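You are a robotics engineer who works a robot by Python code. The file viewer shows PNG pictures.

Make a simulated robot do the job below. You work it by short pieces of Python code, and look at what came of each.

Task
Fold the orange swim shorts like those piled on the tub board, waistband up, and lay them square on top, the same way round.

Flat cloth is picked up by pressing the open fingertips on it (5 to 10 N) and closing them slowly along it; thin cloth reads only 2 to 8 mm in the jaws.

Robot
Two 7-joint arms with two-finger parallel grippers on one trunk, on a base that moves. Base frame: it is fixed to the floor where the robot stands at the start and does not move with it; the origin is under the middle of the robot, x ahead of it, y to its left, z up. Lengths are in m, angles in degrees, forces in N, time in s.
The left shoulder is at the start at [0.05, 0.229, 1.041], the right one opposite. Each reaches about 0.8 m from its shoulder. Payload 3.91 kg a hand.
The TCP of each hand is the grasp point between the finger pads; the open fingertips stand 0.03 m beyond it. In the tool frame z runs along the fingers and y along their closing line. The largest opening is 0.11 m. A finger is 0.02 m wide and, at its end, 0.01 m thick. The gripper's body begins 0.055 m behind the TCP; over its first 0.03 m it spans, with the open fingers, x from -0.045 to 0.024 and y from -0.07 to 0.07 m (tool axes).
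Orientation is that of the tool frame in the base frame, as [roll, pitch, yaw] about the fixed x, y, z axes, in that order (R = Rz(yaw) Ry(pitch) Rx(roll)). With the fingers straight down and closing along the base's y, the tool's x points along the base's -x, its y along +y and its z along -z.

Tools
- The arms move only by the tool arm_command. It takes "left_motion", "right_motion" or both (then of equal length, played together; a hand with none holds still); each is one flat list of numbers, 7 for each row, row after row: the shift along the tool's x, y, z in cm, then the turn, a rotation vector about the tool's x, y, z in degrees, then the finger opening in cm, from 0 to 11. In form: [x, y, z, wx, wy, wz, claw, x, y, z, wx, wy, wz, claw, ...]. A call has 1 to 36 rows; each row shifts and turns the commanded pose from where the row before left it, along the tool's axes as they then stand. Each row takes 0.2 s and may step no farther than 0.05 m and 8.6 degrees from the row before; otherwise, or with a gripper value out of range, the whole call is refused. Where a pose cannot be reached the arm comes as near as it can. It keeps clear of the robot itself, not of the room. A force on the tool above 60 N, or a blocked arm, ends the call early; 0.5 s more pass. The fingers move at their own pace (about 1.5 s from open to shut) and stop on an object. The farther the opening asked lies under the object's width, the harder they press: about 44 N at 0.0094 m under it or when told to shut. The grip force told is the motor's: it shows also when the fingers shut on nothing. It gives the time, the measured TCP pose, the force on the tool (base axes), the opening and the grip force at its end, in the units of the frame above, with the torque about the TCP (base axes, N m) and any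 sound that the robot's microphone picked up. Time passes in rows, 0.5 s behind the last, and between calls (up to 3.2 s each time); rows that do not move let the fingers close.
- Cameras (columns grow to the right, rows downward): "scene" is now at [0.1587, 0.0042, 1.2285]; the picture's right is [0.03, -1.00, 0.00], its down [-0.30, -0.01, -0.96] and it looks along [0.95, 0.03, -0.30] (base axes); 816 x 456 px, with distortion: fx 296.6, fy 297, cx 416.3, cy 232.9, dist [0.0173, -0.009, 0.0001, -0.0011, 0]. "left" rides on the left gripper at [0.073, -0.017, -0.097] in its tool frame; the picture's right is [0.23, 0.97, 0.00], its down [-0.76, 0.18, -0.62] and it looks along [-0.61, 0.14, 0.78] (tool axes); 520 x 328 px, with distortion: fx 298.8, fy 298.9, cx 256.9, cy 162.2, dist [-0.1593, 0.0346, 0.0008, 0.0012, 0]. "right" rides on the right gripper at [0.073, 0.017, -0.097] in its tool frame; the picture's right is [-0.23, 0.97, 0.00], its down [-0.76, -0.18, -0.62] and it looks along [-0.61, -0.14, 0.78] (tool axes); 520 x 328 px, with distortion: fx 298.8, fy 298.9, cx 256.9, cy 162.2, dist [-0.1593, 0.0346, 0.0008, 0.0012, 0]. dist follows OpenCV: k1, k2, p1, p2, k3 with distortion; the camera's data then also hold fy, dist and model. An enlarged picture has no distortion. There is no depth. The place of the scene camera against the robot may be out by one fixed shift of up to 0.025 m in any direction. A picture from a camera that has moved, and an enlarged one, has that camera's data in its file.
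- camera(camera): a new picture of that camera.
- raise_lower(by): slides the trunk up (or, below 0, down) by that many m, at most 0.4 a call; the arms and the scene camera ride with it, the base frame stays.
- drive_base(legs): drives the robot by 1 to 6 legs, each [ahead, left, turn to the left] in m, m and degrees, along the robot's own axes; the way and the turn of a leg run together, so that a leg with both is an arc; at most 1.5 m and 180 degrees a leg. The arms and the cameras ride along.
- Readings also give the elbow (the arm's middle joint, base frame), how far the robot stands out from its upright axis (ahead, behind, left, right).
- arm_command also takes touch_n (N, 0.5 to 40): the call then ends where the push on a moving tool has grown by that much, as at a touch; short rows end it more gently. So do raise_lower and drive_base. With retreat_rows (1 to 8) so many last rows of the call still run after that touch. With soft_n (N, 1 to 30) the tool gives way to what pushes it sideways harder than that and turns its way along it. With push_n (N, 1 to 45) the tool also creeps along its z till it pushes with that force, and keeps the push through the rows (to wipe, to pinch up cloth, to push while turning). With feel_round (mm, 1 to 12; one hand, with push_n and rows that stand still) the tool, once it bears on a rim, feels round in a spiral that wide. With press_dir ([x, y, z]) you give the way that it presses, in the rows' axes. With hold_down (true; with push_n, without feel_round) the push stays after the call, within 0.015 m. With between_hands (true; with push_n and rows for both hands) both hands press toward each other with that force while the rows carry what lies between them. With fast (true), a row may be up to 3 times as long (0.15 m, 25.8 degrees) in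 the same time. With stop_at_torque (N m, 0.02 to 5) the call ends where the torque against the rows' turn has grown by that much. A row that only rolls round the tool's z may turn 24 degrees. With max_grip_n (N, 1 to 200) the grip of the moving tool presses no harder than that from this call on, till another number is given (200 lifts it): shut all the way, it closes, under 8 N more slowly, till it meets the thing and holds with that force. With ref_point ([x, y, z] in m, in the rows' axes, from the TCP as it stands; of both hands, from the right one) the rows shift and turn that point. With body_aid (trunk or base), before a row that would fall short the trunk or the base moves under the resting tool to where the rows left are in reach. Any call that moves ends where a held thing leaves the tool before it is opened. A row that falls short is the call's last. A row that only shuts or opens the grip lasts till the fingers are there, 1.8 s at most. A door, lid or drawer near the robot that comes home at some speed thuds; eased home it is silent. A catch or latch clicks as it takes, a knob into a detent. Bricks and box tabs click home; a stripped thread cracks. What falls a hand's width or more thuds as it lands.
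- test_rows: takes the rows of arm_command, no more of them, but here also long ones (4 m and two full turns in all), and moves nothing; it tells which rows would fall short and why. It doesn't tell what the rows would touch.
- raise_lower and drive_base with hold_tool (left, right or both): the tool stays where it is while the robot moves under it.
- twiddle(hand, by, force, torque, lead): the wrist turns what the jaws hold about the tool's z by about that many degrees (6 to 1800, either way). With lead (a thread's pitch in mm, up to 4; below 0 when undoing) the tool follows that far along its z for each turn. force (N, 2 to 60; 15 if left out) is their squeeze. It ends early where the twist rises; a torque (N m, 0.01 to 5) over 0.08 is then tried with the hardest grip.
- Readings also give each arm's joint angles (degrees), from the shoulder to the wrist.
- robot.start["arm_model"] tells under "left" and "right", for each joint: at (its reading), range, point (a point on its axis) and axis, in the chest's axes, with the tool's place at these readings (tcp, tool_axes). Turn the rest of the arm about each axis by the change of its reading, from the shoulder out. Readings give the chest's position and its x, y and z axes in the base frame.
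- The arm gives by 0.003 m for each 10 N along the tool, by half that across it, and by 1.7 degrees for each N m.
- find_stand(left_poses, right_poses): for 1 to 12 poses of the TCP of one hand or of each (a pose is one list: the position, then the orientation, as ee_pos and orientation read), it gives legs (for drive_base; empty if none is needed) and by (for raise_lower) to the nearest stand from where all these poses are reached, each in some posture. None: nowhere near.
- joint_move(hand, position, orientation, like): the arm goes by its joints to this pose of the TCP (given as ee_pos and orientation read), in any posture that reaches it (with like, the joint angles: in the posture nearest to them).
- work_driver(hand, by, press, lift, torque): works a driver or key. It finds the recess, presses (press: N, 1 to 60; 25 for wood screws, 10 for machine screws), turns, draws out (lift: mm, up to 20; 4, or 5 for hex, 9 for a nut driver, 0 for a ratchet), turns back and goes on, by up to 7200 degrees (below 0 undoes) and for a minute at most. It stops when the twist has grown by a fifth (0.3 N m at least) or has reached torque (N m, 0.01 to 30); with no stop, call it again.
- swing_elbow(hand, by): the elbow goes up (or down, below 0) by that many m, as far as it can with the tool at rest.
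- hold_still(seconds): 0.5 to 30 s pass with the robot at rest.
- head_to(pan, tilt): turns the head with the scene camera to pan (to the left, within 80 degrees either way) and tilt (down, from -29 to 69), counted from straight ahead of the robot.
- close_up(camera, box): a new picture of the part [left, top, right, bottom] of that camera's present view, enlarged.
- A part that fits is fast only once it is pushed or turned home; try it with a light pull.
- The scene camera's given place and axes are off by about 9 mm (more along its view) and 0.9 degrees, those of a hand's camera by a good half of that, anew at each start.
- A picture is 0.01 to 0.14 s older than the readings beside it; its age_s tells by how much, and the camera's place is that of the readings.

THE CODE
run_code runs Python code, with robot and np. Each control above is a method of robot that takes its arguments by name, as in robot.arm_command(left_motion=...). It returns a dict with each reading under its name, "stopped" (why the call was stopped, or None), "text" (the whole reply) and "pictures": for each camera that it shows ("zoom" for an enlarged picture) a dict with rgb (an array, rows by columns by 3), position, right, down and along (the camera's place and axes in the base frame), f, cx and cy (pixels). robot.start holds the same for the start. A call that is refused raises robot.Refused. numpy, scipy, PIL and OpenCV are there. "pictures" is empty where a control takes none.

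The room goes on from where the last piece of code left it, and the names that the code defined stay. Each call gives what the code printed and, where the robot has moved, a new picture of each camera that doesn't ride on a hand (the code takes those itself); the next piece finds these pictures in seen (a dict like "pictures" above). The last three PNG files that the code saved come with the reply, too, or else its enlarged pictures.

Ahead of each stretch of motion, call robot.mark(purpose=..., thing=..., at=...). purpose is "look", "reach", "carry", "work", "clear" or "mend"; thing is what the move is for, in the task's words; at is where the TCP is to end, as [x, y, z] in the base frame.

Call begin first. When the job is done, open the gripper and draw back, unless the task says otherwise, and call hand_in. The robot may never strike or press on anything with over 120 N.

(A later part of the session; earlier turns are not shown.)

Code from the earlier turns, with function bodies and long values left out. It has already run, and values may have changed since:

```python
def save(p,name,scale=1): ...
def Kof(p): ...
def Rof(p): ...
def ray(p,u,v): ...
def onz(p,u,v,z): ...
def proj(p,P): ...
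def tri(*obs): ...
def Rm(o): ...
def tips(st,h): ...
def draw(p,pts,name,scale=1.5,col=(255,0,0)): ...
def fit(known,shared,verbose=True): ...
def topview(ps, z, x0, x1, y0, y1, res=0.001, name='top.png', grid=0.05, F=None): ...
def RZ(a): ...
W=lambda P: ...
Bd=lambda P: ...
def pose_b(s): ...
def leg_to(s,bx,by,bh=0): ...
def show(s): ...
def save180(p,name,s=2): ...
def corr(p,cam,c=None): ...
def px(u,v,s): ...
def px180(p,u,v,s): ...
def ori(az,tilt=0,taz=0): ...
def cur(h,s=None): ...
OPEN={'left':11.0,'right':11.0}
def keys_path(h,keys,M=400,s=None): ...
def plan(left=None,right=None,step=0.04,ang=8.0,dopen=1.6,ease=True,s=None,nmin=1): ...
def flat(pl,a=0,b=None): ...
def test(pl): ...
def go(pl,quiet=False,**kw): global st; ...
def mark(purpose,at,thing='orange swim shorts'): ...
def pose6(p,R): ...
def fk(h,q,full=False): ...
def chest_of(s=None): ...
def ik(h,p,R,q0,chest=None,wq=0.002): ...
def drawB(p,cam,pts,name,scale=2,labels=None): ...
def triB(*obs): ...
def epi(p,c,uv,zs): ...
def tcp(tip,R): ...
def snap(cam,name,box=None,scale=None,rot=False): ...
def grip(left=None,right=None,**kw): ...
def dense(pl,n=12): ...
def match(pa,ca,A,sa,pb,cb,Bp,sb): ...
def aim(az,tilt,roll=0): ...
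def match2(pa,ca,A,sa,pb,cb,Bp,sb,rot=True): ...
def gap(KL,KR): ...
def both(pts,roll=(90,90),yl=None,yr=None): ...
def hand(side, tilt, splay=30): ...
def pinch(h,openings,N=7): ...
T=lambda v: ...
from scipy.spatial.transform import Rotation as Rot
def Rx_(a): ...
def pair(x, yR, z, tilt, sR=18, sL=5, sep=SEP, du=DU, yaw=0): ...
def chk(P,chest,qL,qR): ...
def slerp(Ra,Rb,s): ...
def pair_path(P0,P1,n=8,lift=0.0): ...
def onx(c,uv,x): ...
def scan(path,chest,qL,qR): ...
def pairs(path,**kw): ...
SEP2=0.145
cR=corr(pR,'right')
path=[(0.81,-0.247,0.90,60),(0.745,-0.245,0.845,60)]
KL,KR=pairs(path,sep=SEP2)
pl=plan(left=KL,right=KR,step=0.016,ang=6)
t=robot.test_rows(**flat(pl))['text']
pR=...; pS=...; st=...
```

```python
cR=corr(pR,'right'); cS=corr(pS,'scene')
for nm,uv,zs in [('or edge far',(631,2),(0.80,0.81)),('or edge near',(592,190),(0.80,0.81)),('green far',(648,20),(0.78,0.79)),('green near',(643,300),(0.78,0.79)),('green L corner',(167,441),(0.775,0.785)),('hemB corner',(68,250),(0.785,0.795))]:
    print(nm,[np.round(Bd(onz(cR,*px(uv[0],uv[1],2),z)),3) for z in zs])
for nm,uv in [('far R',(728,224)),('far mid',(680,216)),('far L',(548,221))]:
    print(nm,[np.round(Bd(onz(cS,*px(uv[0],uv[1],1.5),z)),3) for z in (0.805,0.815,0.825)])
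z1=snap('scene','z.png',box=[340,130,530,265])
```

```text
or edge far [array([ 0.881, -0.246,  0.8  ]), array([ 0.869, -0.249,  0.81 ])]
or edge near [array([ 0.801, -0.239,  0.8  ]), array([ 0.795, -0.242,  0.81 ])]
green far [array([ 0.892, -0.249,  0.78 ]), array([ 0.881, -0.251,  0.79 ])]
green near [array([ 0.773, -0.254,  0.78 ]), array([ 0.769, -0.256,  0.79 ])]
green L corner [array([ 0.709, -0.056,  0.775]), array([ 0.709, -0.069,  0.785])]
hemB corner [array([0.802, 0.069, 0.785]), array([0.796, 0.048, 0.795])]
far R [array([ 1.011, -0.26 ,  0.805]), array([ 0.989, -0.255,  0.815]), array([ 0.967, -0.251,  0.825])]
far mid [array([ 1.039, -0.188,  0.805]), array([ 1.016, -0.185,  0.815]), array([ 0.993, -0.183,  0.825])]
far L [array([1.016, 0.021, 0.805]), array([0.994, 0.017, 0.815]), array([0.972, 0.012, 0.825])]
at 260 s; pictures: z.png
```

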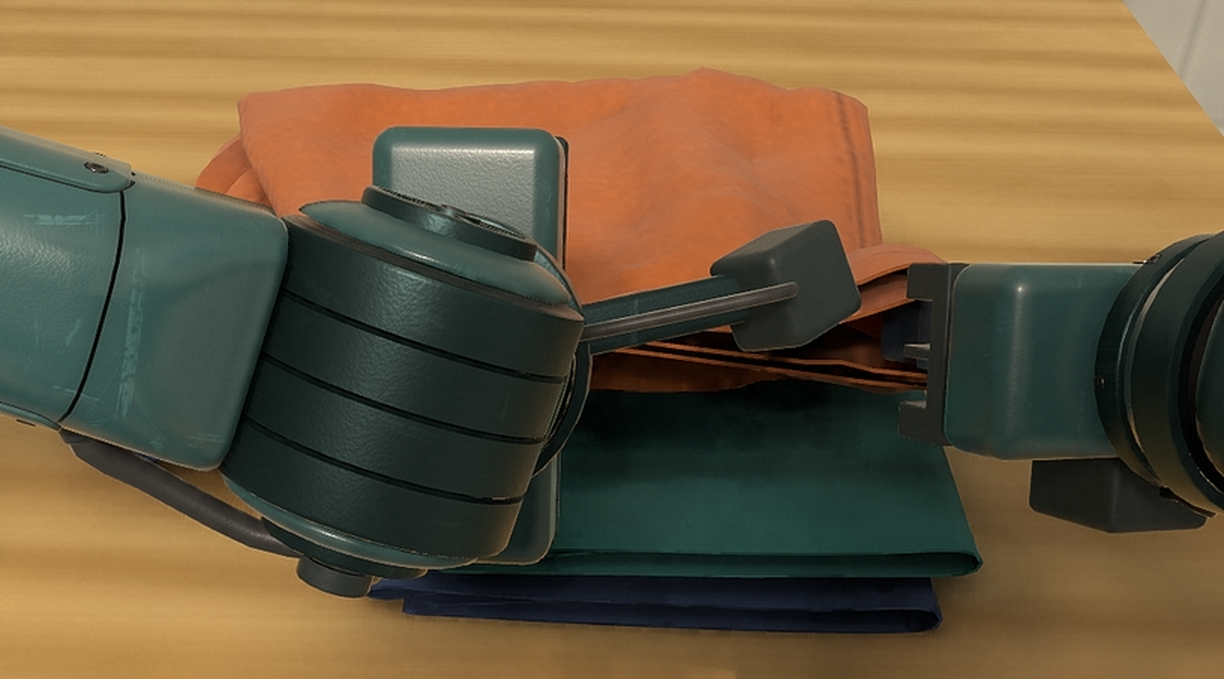

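```python
path=[(0.722,-0.25,0.826,60)]
KL,KR=pairs(path,sep=0.1445)
pl=plan(left=KL,right=KR,step=0.01,ang=6)
t=robot.test_rows(**flat(pl))['text']; print(t)
if 'every row' in t:
    mark('carry',KR[-1][0])
    st=go(pl)
    pS=snap('scene','s.png',box=[340,130,530,265])
    pL=snap('left','l.png',scale=2)
    pR=snap('right','r.png',scale=2)
```

```text
every row is in reach
left p [ 0.732 -0.105  0.821] z [ 0.86 -0.09 -0.5 ] y [-0.5  -0.   -0.87] F [-0.3, -2.8, 0.7] open 0.0053 grip 44.2 q [106.0, 19.3, -116.7, 113.5, -148.3, 72.4, 22.5] elb [0.54 0.18 1.04]
right p [ 0.722 -0.25   0.827] z [ 0.82  0.31 -0.47] y [ 0.26 -0.95 -0.16] F [3.0, 2.6, 1.3] open 0.0032 grip 43.4 q [77.7, 51.4, -86.5, 124.7, -156.1, 57.4, 81.1] elb [ 0.46 -0.59  0.92]
t 261.2 base [ 0.201 -0.126  0.2  ] chest z 0.9674 stopped None
["left joints allow a turn about the tool's z of: [230.0, -180.0]", "right joints allow a turn about the tool's z of: [150.0, -290.0]", 'stops so far: 1']
at 263 s; pictures: scene, s.png, l.png, r.png
```

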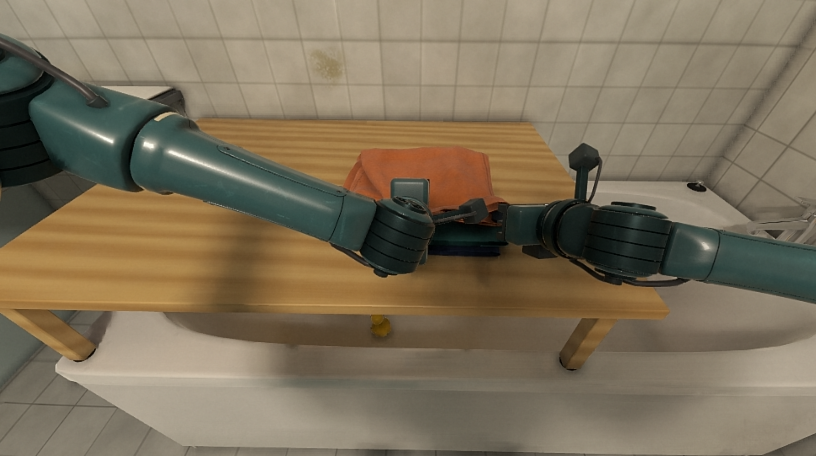

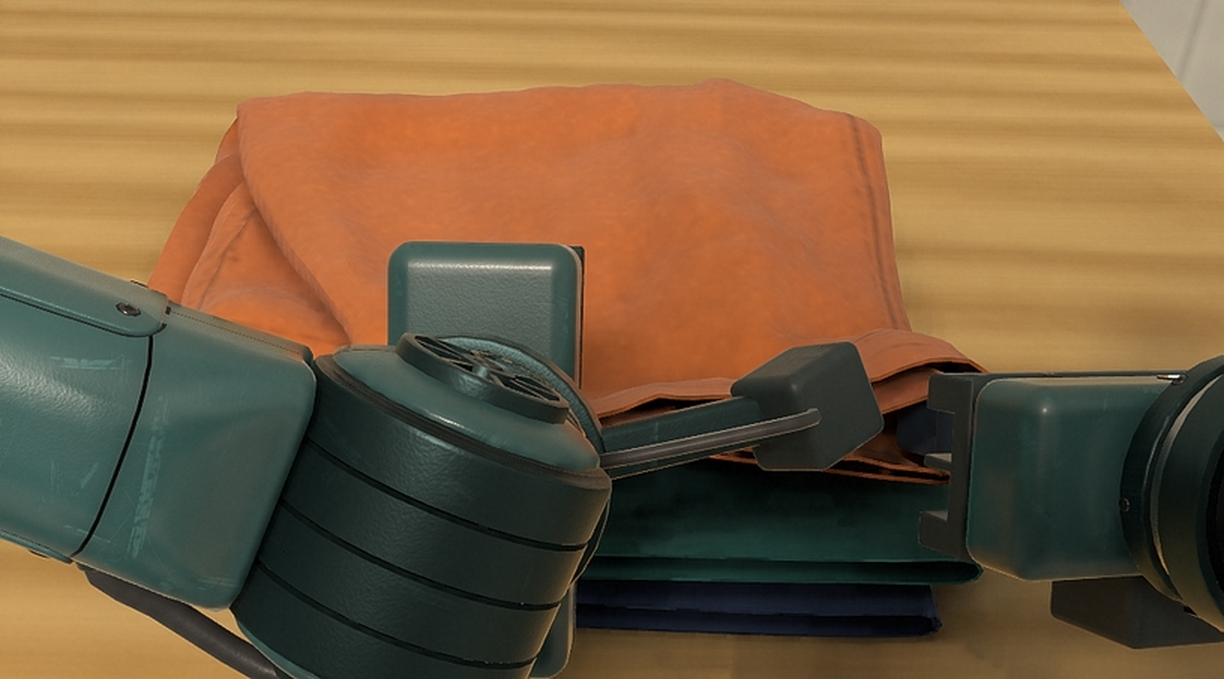

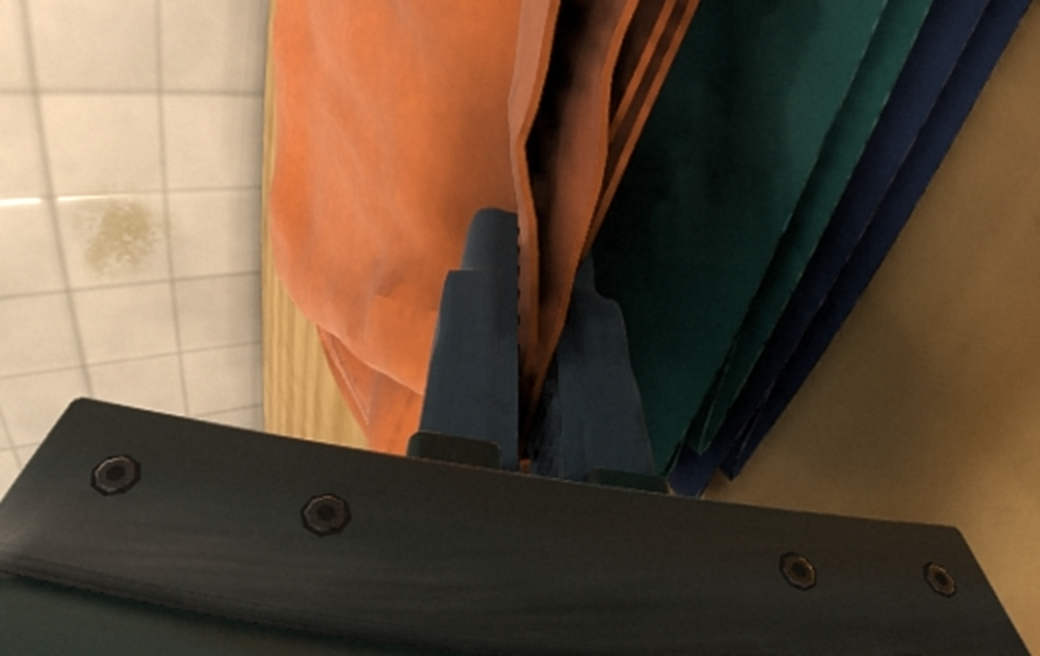

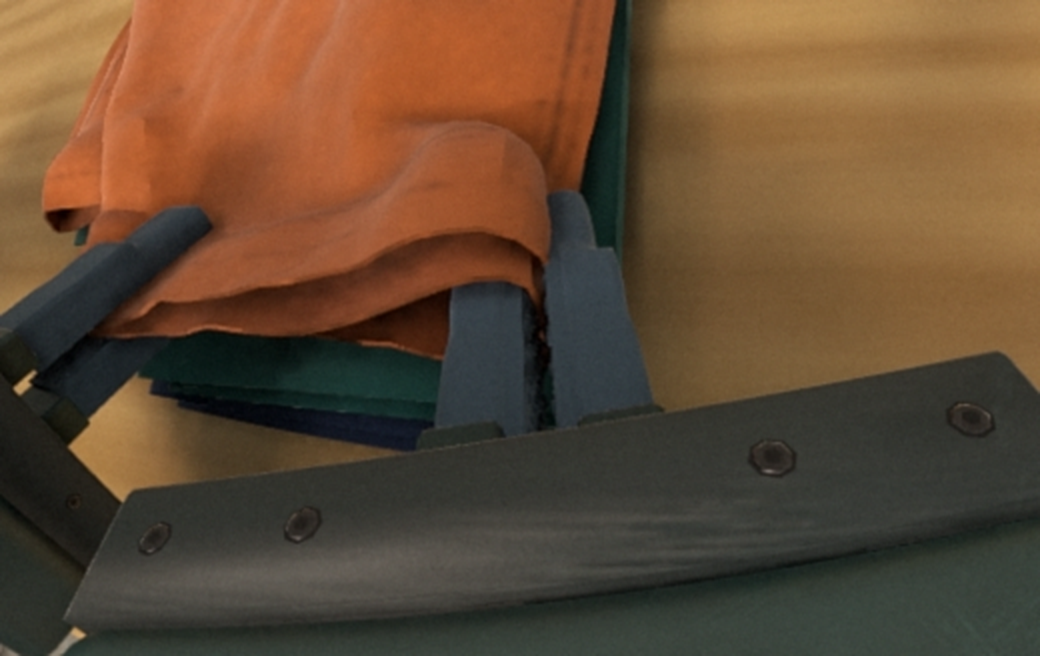

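```python
pl_,Rl=cur('left'); pr_,Rr=cur('right')
l1=pl_-0.006*Rl[:,1]; r1=pr_+0.006*Rr[:,1]
plo=plan(left=[(l1,Rl,2.4)],right=[(r1,Rr,2.0)],step=0.002,dopen=0.7)
print(np.round(np.array(flat(plo)['left_motion']).reshape(-1,7),2)); print(np.round(np.array(flat(plo)['right_motion']).reshape(-1,7),2))
dL=-Rl[:,2]+0.10*Rl[:,1]; dL/=np.linalg.norm(dL)
l2=l1+0.075*dL; r2=r1-0.06*Rr[:,2]
pl=plan(left=[(l1,Rl,2.4),(l2,Rl,2.4)],right=[(r1,Rr,2.0),(r2,Rr,2.0)],step=0.012)
print(np.round(l2,3),np.round(r2,3))
print(robot.test_rows(**flat(pl))['text'])
```

```text
[[ 0.   -0.08 -0.    0.    0.    0.    0.3 ]
 [-0.   -0.15  0.    0.    0.    0.    0.9 ]
 [-0.   -0.15 -0.    0.    0.    0.    1.5 ]
 [-0.   -0.15  0.    0.    0.    0.    2.1 ]
 [ 0.   -0.08 -0.    0.    0.    0.    2.4 ]]
[[-0.    0.08 -0.    0.    0.    0.    0.25]
 [ 0.    0.15  0.    0.    0.    0.    0.75]
 [-0.    0.15 -0.    0.    0.    0.    1.25]
 [ 0.    0.15  0.    0.    0.    0.    1.75]
 [-0.    0.08 -0.    0.    0.    0.    2.  ]]
[ 0.667 -0.098  0.857] [ 0.675 -0.274  0.854]
every row is in reach
at 267 s; pictures: scene
```

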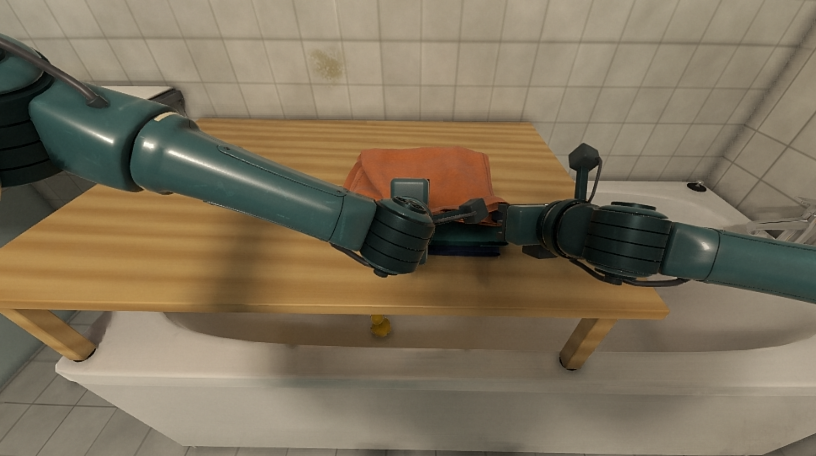

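```python
mark('clear',r2)
Lm=[0,0,0,0,0,0,1.2, 0,-0.3,0,0,0,0,1.8, 0,-0.3,0,0,0,0,2.4]
Rm=[0,0,0,0,0,0,1.0, 0,0.3,0,0,0,0,1.5, 0,0.3,0,0,0,0,2.0]
st=robot.arm_command(left_motion=Lm,right_motion=Rm); show(st)
pL=snap('left','l.png',scale=2)
pR=snap('right','r.png',scale=2)
```

```text
Traceback (most recent call last):
  File "code111", line 5, in <module>
    st=robot.arm_command(left_motion=Lm,right_motion=Rm); show(st)
                                                          ~~~~^^^^
  File "code11", line 9, in show
    R=RZ(-TH)@Rm(s[h+'_orientation'])
              ~~^^^^^^^^^^^^^^^^^^^^^
TypeError: 'list' object is not callable
at 274 s; pictures: scene
```

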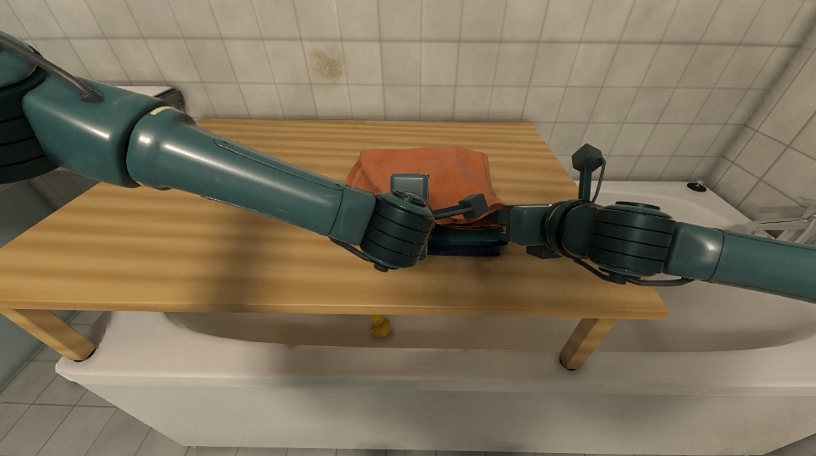

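```python
def Rm(o): return Rot.from_euler('xyz',o,degrees=True).as_matrix()
show(st)
print(OPEN)
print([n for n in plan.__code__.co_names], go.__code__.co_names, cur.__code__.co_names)
pL=snap('left','l.png',scale=2)
pR=snap('right','r.png',scale=2)
```

```text
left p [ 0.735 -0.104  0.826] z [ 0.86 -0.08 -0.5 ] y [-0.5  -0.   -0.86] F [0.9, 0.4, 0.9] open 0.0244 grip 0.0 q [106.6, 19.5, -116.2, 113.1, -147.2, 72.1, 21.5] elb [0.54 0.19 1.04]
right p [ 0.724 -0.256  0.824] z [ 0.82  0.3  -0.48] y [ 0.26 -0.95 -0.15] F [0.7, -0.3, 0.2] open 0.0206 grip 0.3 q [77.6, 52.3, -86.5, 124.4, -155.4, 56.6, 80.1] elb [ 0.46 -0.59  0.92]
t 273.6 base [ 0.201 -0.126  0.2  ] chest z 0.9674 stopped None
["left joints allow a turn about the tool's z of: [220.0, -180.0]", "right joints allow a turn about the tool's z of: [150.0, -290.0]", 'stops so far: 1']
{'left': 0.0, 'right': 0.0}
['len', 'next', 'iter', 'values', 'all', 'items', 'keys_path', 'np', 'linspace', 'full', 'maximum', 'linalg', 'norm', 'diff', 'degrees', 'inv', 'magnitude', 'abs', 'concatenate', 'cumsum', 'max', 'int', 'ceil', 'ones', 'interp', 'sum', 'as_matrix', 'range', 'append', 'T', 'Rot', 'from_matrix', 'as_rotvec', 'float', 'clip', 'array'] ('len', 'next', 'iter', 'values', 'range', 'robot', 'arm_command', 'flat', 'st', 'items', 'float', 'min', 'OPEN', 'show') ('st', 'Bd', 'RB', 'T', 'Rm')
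at 274 s; pictures: l.png, r.png
```

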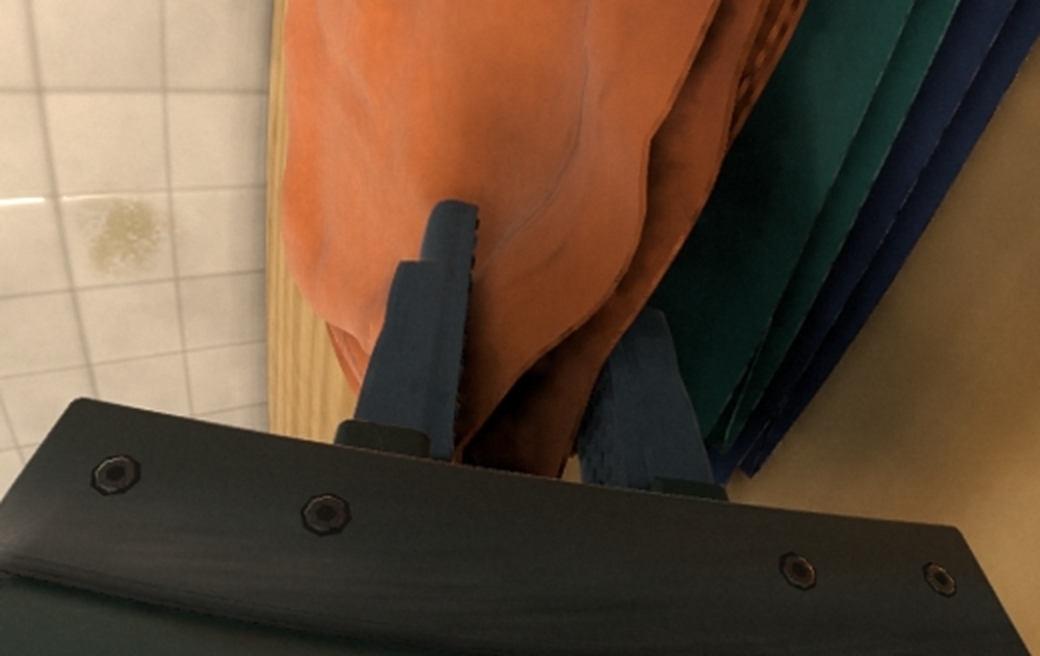

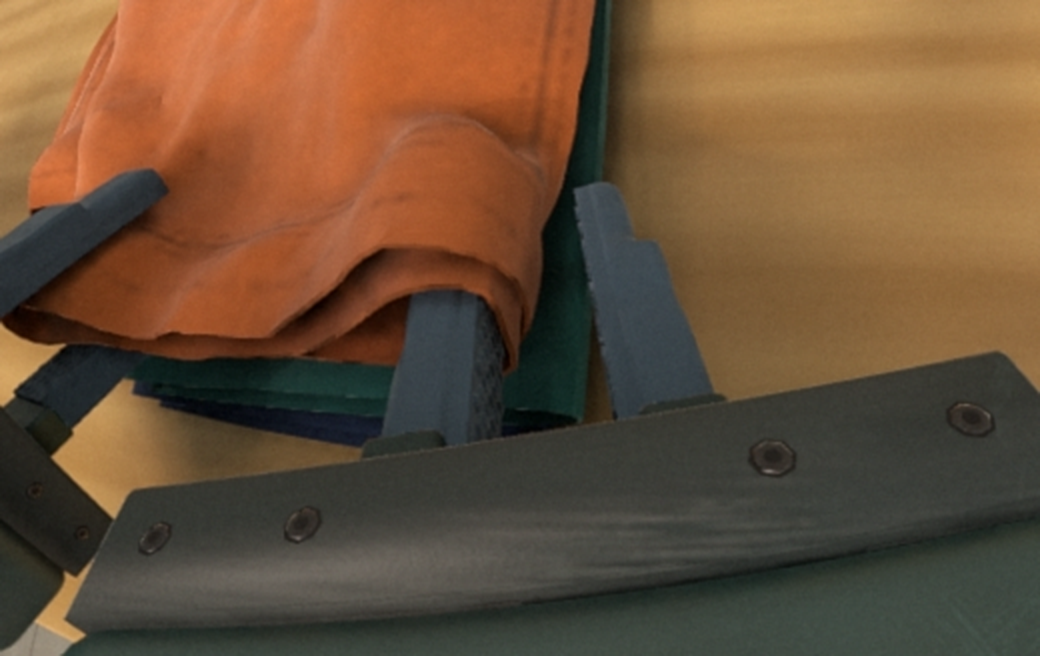

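```python
OPEN['left']=2.4; OPEN['right']=2.0
pl_,Rl=cur('left'); pr_,Rr=cur('right')
dL=-Rl[:,2]+0.05*Rl[:,1]; dL/=np.linalg.norm(dL)
l2=pl_+0.078*dL; r2=pr_-0.062*Rr[:,2]
pl=plan(left=[(l2,Rl,3.2)],right=[(r2,Rr,2.0)],step=0.011)
t=robot.test_rows(**flat(pl))['text']; print(t)
if 'every row' in t:
    mark('clear',r2)
    st=go(pl)
    pS=snap('scene','s.png',box=[320,120,540,275])
    pL=snap('left','l.png',scale=2)
    pR=snap('right','r.png',scale=2)
```

```text
every row is in reach
left p [ 0.666 -0.098  0.861] z [ 0.86 -0.09 -0.5 ] y [-0.5  -0.   -0.86] F [0.4, 0.5, 0.9] open 0.0304 grip 0.1 q [112.2, 21.3, -112.5, 127.5, -141.7, 82.4, 25.4] elb [0.53 0.19 1.07]
right p [ 0.673 -0.275  0.855] z [ 0.82  0.3  -0.48] y [ 0.26 -0.95 -0.15] F [0.7, -0.8, 0.4] open 0.0206 grip 0.1 q [79.4, 60.3, -83.6, 136.5, -151.1, 61.4, 79.9] elb [ 0.42 -0.62  0.94]
t 275.9 base [ 0.201 -0.126  0.2  ] chest z 0.9674 stopped None
["left joints allow a turn about the tool's z of: [240.0, -180.0]", "right joints allow a turn about the tool's z of: [160.0, -290.0]", 'stops so far: 1']
at 276 s; pictures: scene, s.png, l.png, r.png
```

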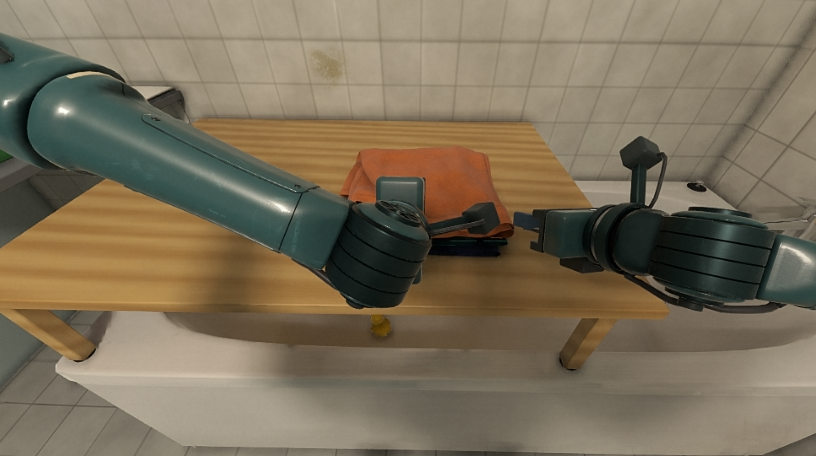

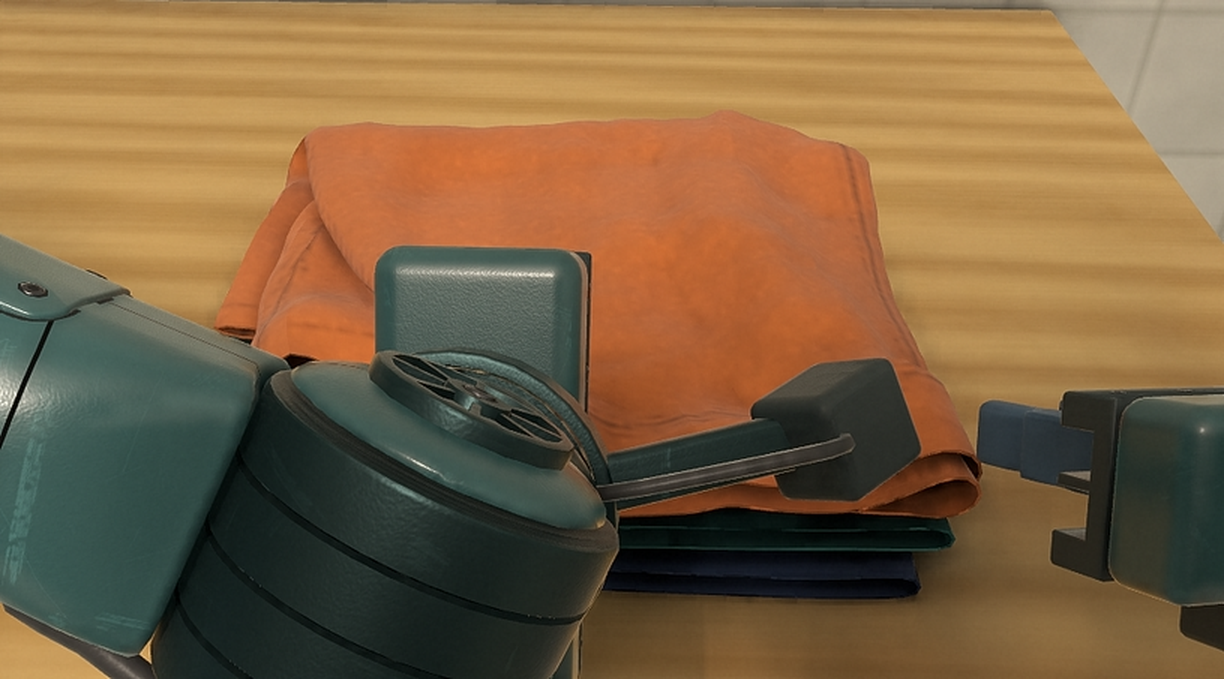

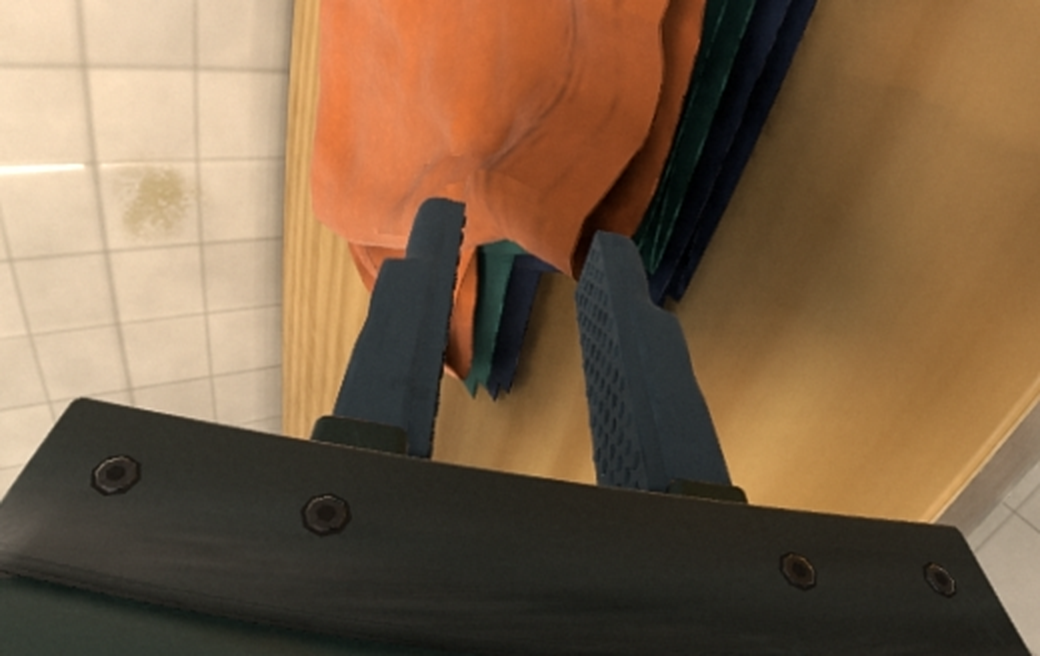

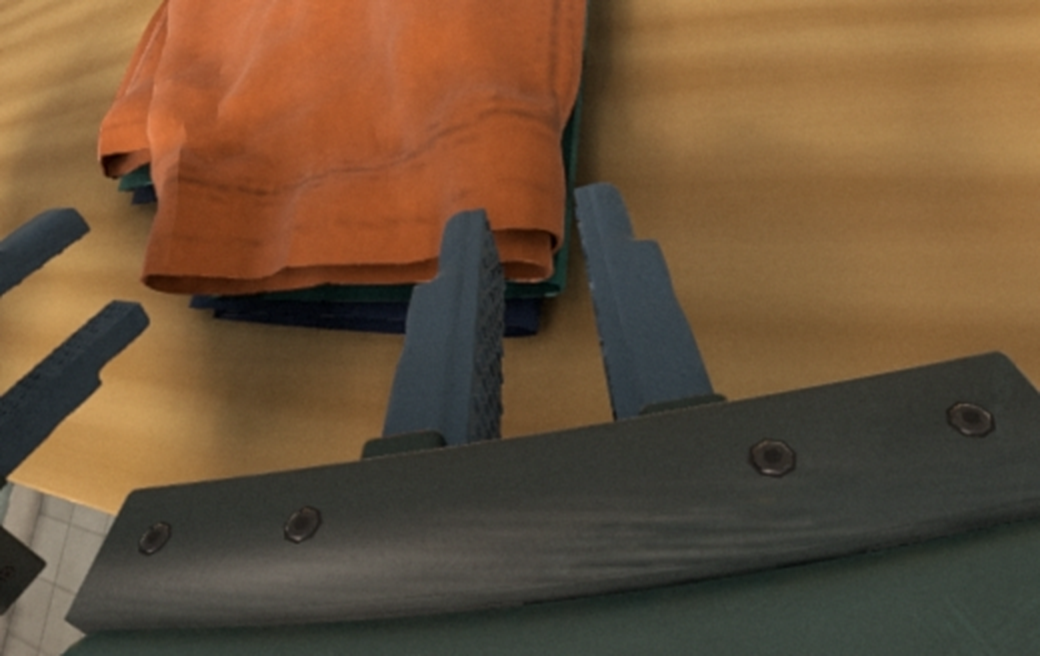

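```python
pl_,Rl=cur('left'); pr_,Rr=cur('right')
KL=[(pl_+np.array([-0.005,0.02,0.04]),Rl,5),(np.array([0.67,0.11,0.98]),hand('left',58,15),8)]
KR=[(pr_+np.array([0.0,-0.02,0.04]),Rr,4),(np.array([0.70,-0.39,0.98]),Rr,8)]
pl=plan(left=KL,right=KR,step=0.035)
t=robot.test_rows(**flat(pl))['text']; print(t)
if 'every row' in t:
    mark('clear',KR[-1][0])
    st=go(pl)
    pS=snap('scene','s.png',scale=1.5)
    zS=snap('scene','z.png',box=[320,120,540,275])
    topview([corr(zS,'scene')],0.805,0.6,1.1,-0.35,0.15,res=0.0006,F=W,name='top.png')
```

```text
every row is in reach
left p [0.669 0.11  0.981] z [ 0.82 -0.25 -0.51] y [-0.53 -0.   -0.85] F [0.7, 0.5, 0.6] open 0.0808 grip 0.0 q [129.1, 75.4, -107.5, 131.6, -110.9, 54.7, -31.1] elb [0.33 0.39 1.02]
right p [ 0.7   -0.391  0.98 ] z [ 0.82  0.31 -0.48] y [ 0.27 -0.95 -0.15] F [0.3, -0.7, 0.2] open 0.0802 grip 0.1 q [95.8, 76.7, -74.8, 124.6, -109.4, 53.0, 46.3] elb [ 0.34 -0.66  0.98]
t 278.4 base [ 0.201 -0.126  0.2  ] chest z 0.9677 stopped None
["left joints allow a turn about the tool's z of: [140.0, -200.0]", "right joints allow a turn about the tool's z of: [120.0, -220.0]", 'stops so far: 1']
at 278 s; pictures: scene, s.png, z.png, top.png
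```

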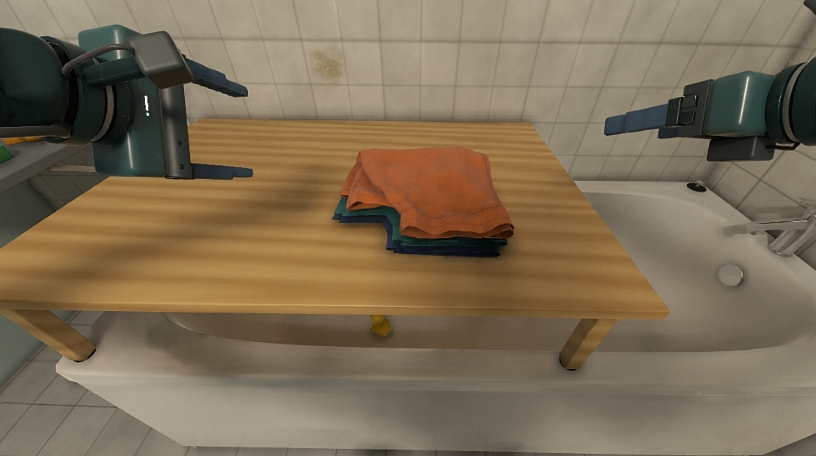

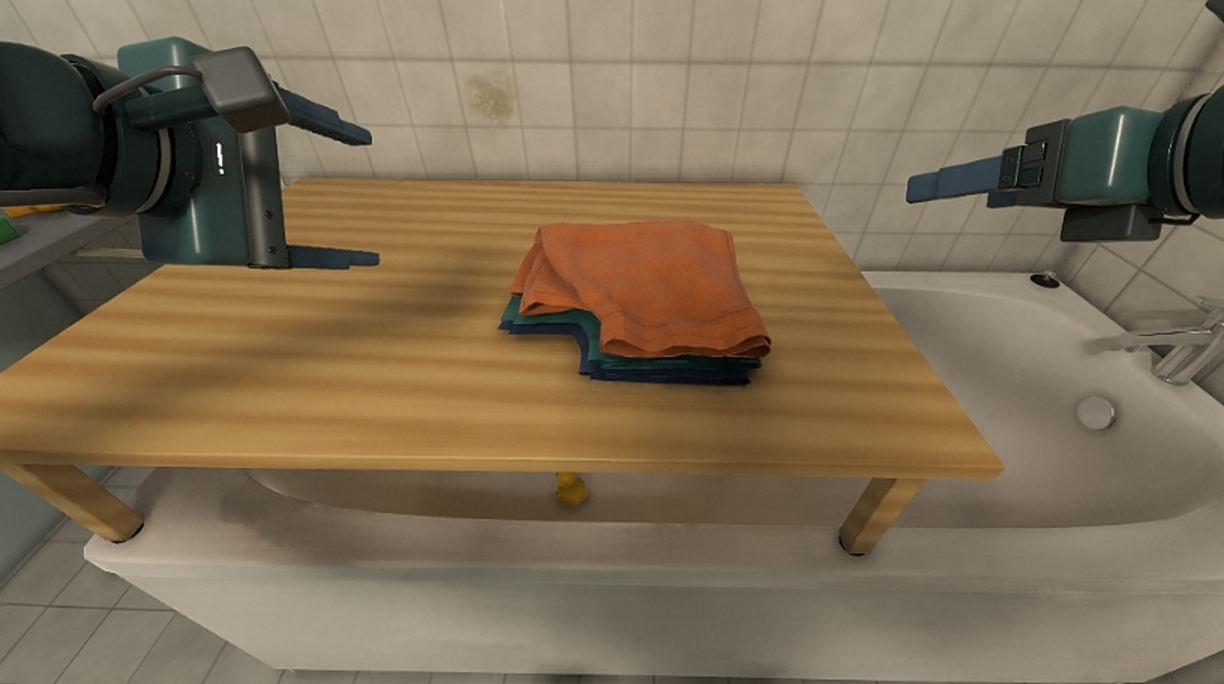

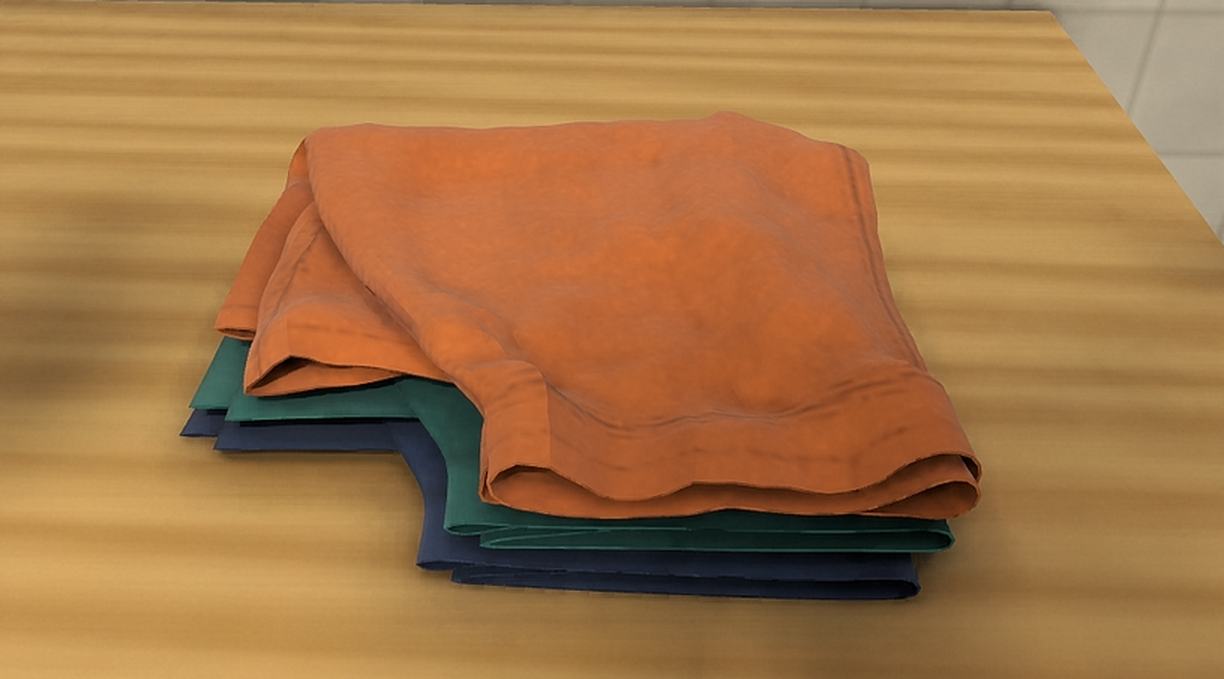

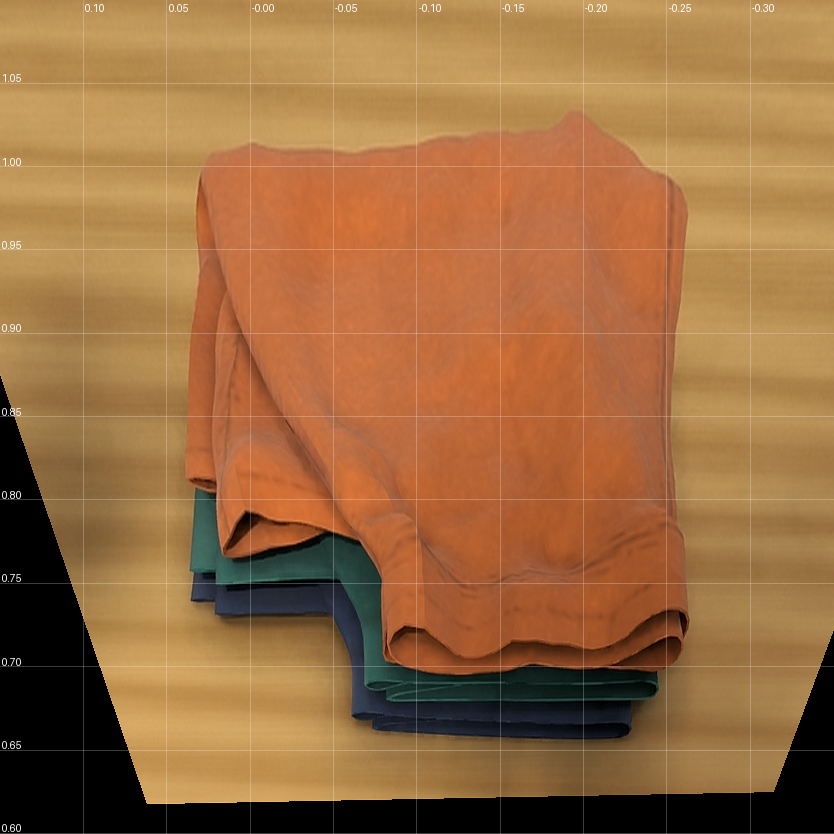

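```python
pL=snap('left','l.png',scale=2)
pR=snap('right','r.png',scale=2)
```

```text
at 278 s; pictures: l.png, r.png
```

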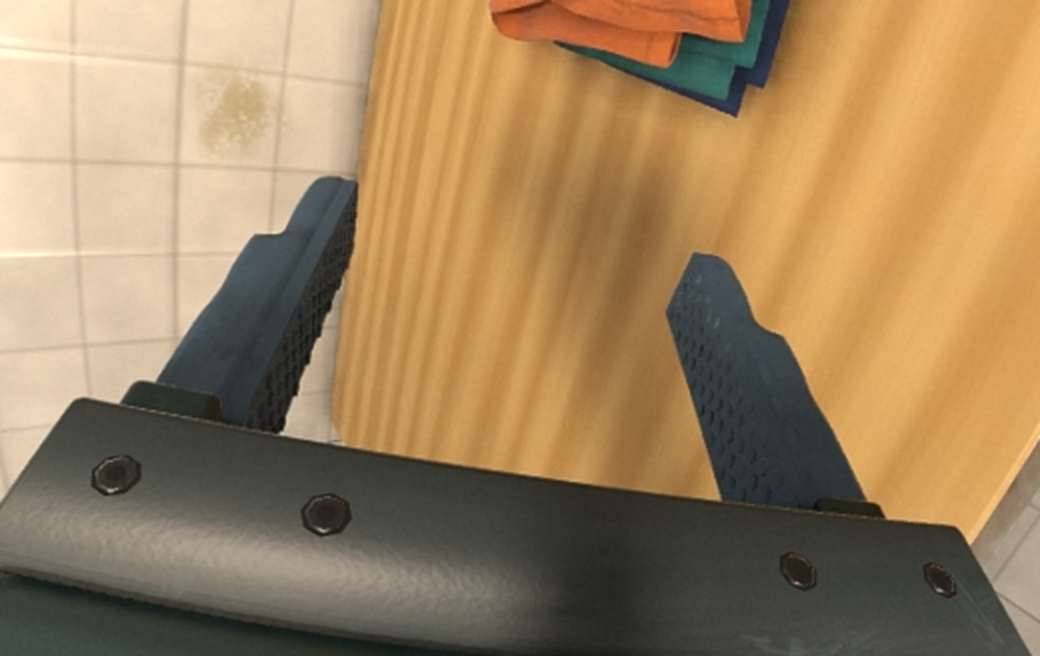

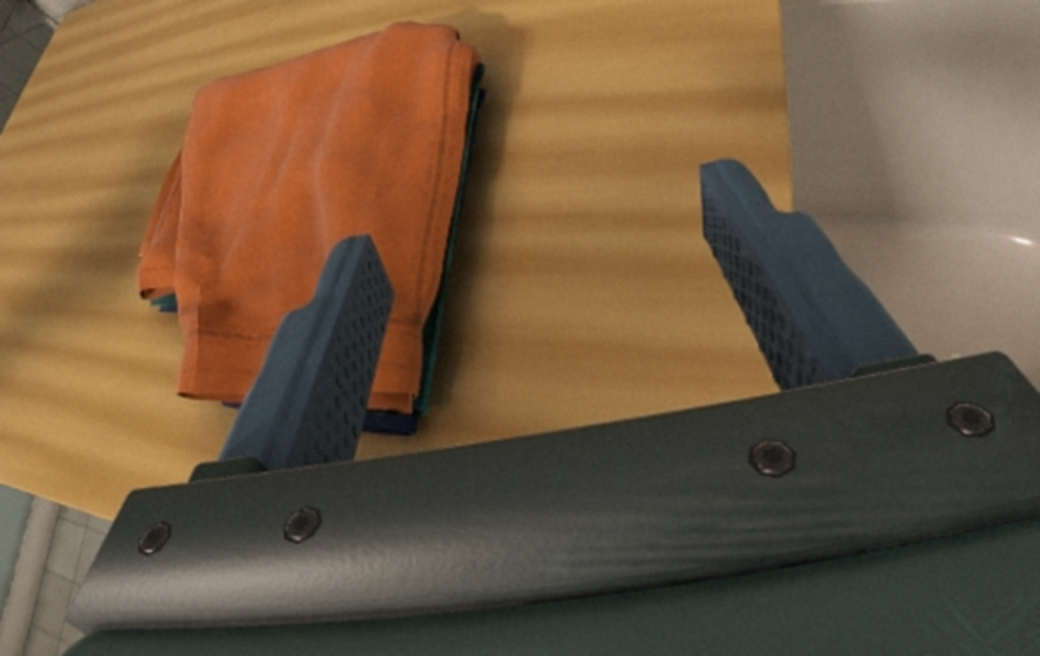

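```python
zR=snap('right','r.png',box=[55,0,265,225])
print(zR['rgb'].shape, zS['rgb'].shape)
for nm,uS,uR in [('orange waist left',(484,497),(179,393)),('orange far left',(308,135),(198,92)),('orange far bump',(722,112),(394,24)),('orange far right',(866,160),(470,47)),('orange waist right',(978,505),(412,412)),('green waist right',(953,540),(428,413)),('navy waist right',(918,592),(415,434)),('orange hem B',(246,392),(141,297))]:
    p,e=triB(('scene',zS,uS),('right',pR,px(*uR,2)))
    print(nm,np.round(p,3),np.round(e,4))
for nm,uS,uL in [('hem A corner',(216,329),(668,66)),('hem B corner',(246,392),(744,41)),('green A',(189,407),(727,99)),('green B',(226,419),(753,69))]:
    p,e=triB(('scene',zS,uS),('left',pL,px(*uL,2)))
    print(nm,np.round(p,3),np.round(e,4))
```

```text
(327, 520, 3) (453, 816, 3)
orange waist left [ 0.651 -0.142  0.819] [0.0551 0.0551]
orange far left [ 0.904 -0.056  0.843] [0.0236 0.0236]
orange far bump [ 0.828 -0.298  0.909] [0.0323 0.0323]
orange far right [ 0.78  -0.352  0.918] [0.0434 0.0434]
orange waist right [ 0.635 -0.328  0.853] [0.0676 0.0676]
green waist right [ 0.635 -0.325  0.834] [0.0704 0.0704]
navy waist right [ 0.624 -0.31   0.816] [0.0731 0.0731]
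orange hem B [ 0.736 -0.023  0.79 ] [0.045 0.045]
hem A corner [0.975 0.031 0.596] [0.0175 0.0175]
hem B corner [ 0.916 -0.003  0.574] [0.0188 0.0188]
green A [0.927 0.05  0.55 ] [0.0242 0.0242]
green B [0.918 0.016 0.54 ] [0.0218 0.0218]
at 278 s; pictures: r.png
```

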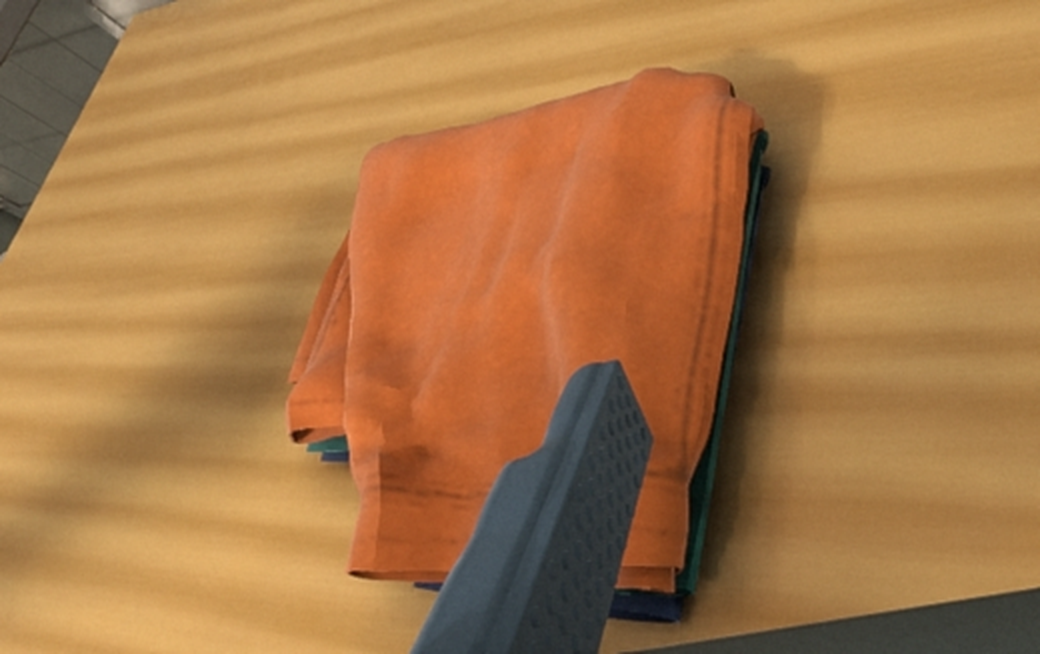

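```python
for nm,uS,uR in [('orange waist left',(484,497),(179,393)),('orange far left',(308,135),(198,92)),('orange far bump',(722,112),(394,24)),('orange far right',(866,160),(470,47)),('orange waist right',(978,505),(412,412)),('green waist right',(953,540),(428,413)),('navy waist right',(918,592),(415,434)),('orange hem B',(246,392),(141,297))]:
    p,e=triB(('scene',zS,px(*uS,1.5)),('right',pR,px(*uR,2)))
    print(nm,np.round(p,3),np.round(e,4))
for nm,uS,uL in [('hem A corner',(216,329),(668,66)),('hem B corner',(246,392),(744,41)),('green A',(189,407),(727,99)),('green B',(226,419),(753,69))]:
    p,e=triB(('scene',zS,px(*uS,1.5)),('left',pL,px(*uL,2)))
    print(nm,np.round(p,3),np.round(e,4))
```

```text
orange waist left [ 0.696 -0.082  0.816] [0.0017 0.0017]
orange far left [0.963 0.021 0.822] [0.0007 0.0007]
orange far bump [ 0.981 -0.187  0.827] [0.0014 0.0014]
orange far right [ 0.947 -0.255  0.82 ] [0.0007 0.0007]
orange waist right [ 0.704 -0.258  0.805] [0.001 0.001]
green waist right [ 0.709 -0.254  0.783] [0.0017 0.0017]
navy waist right [ 0.697 -0.241  0.77 ] [0.0007 0.0007]
orange hem B [0.772 0.017 0.803] [0.0007 0.0007]
hem A corner [0.812 0.039 0.804] [0.0018 0.0018]
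hem B corner [0.775 0.02  0.799] [0.002 0.002]
green A [0.784 0.048 0.784] [0.0016 0.0016]
green B [0.774 0.03  0.785] [0.0021 0.0021]
at 278 s; pictures: none, as the robot has not moved
```

Request:
hand_in()

```text
Handed in.
```

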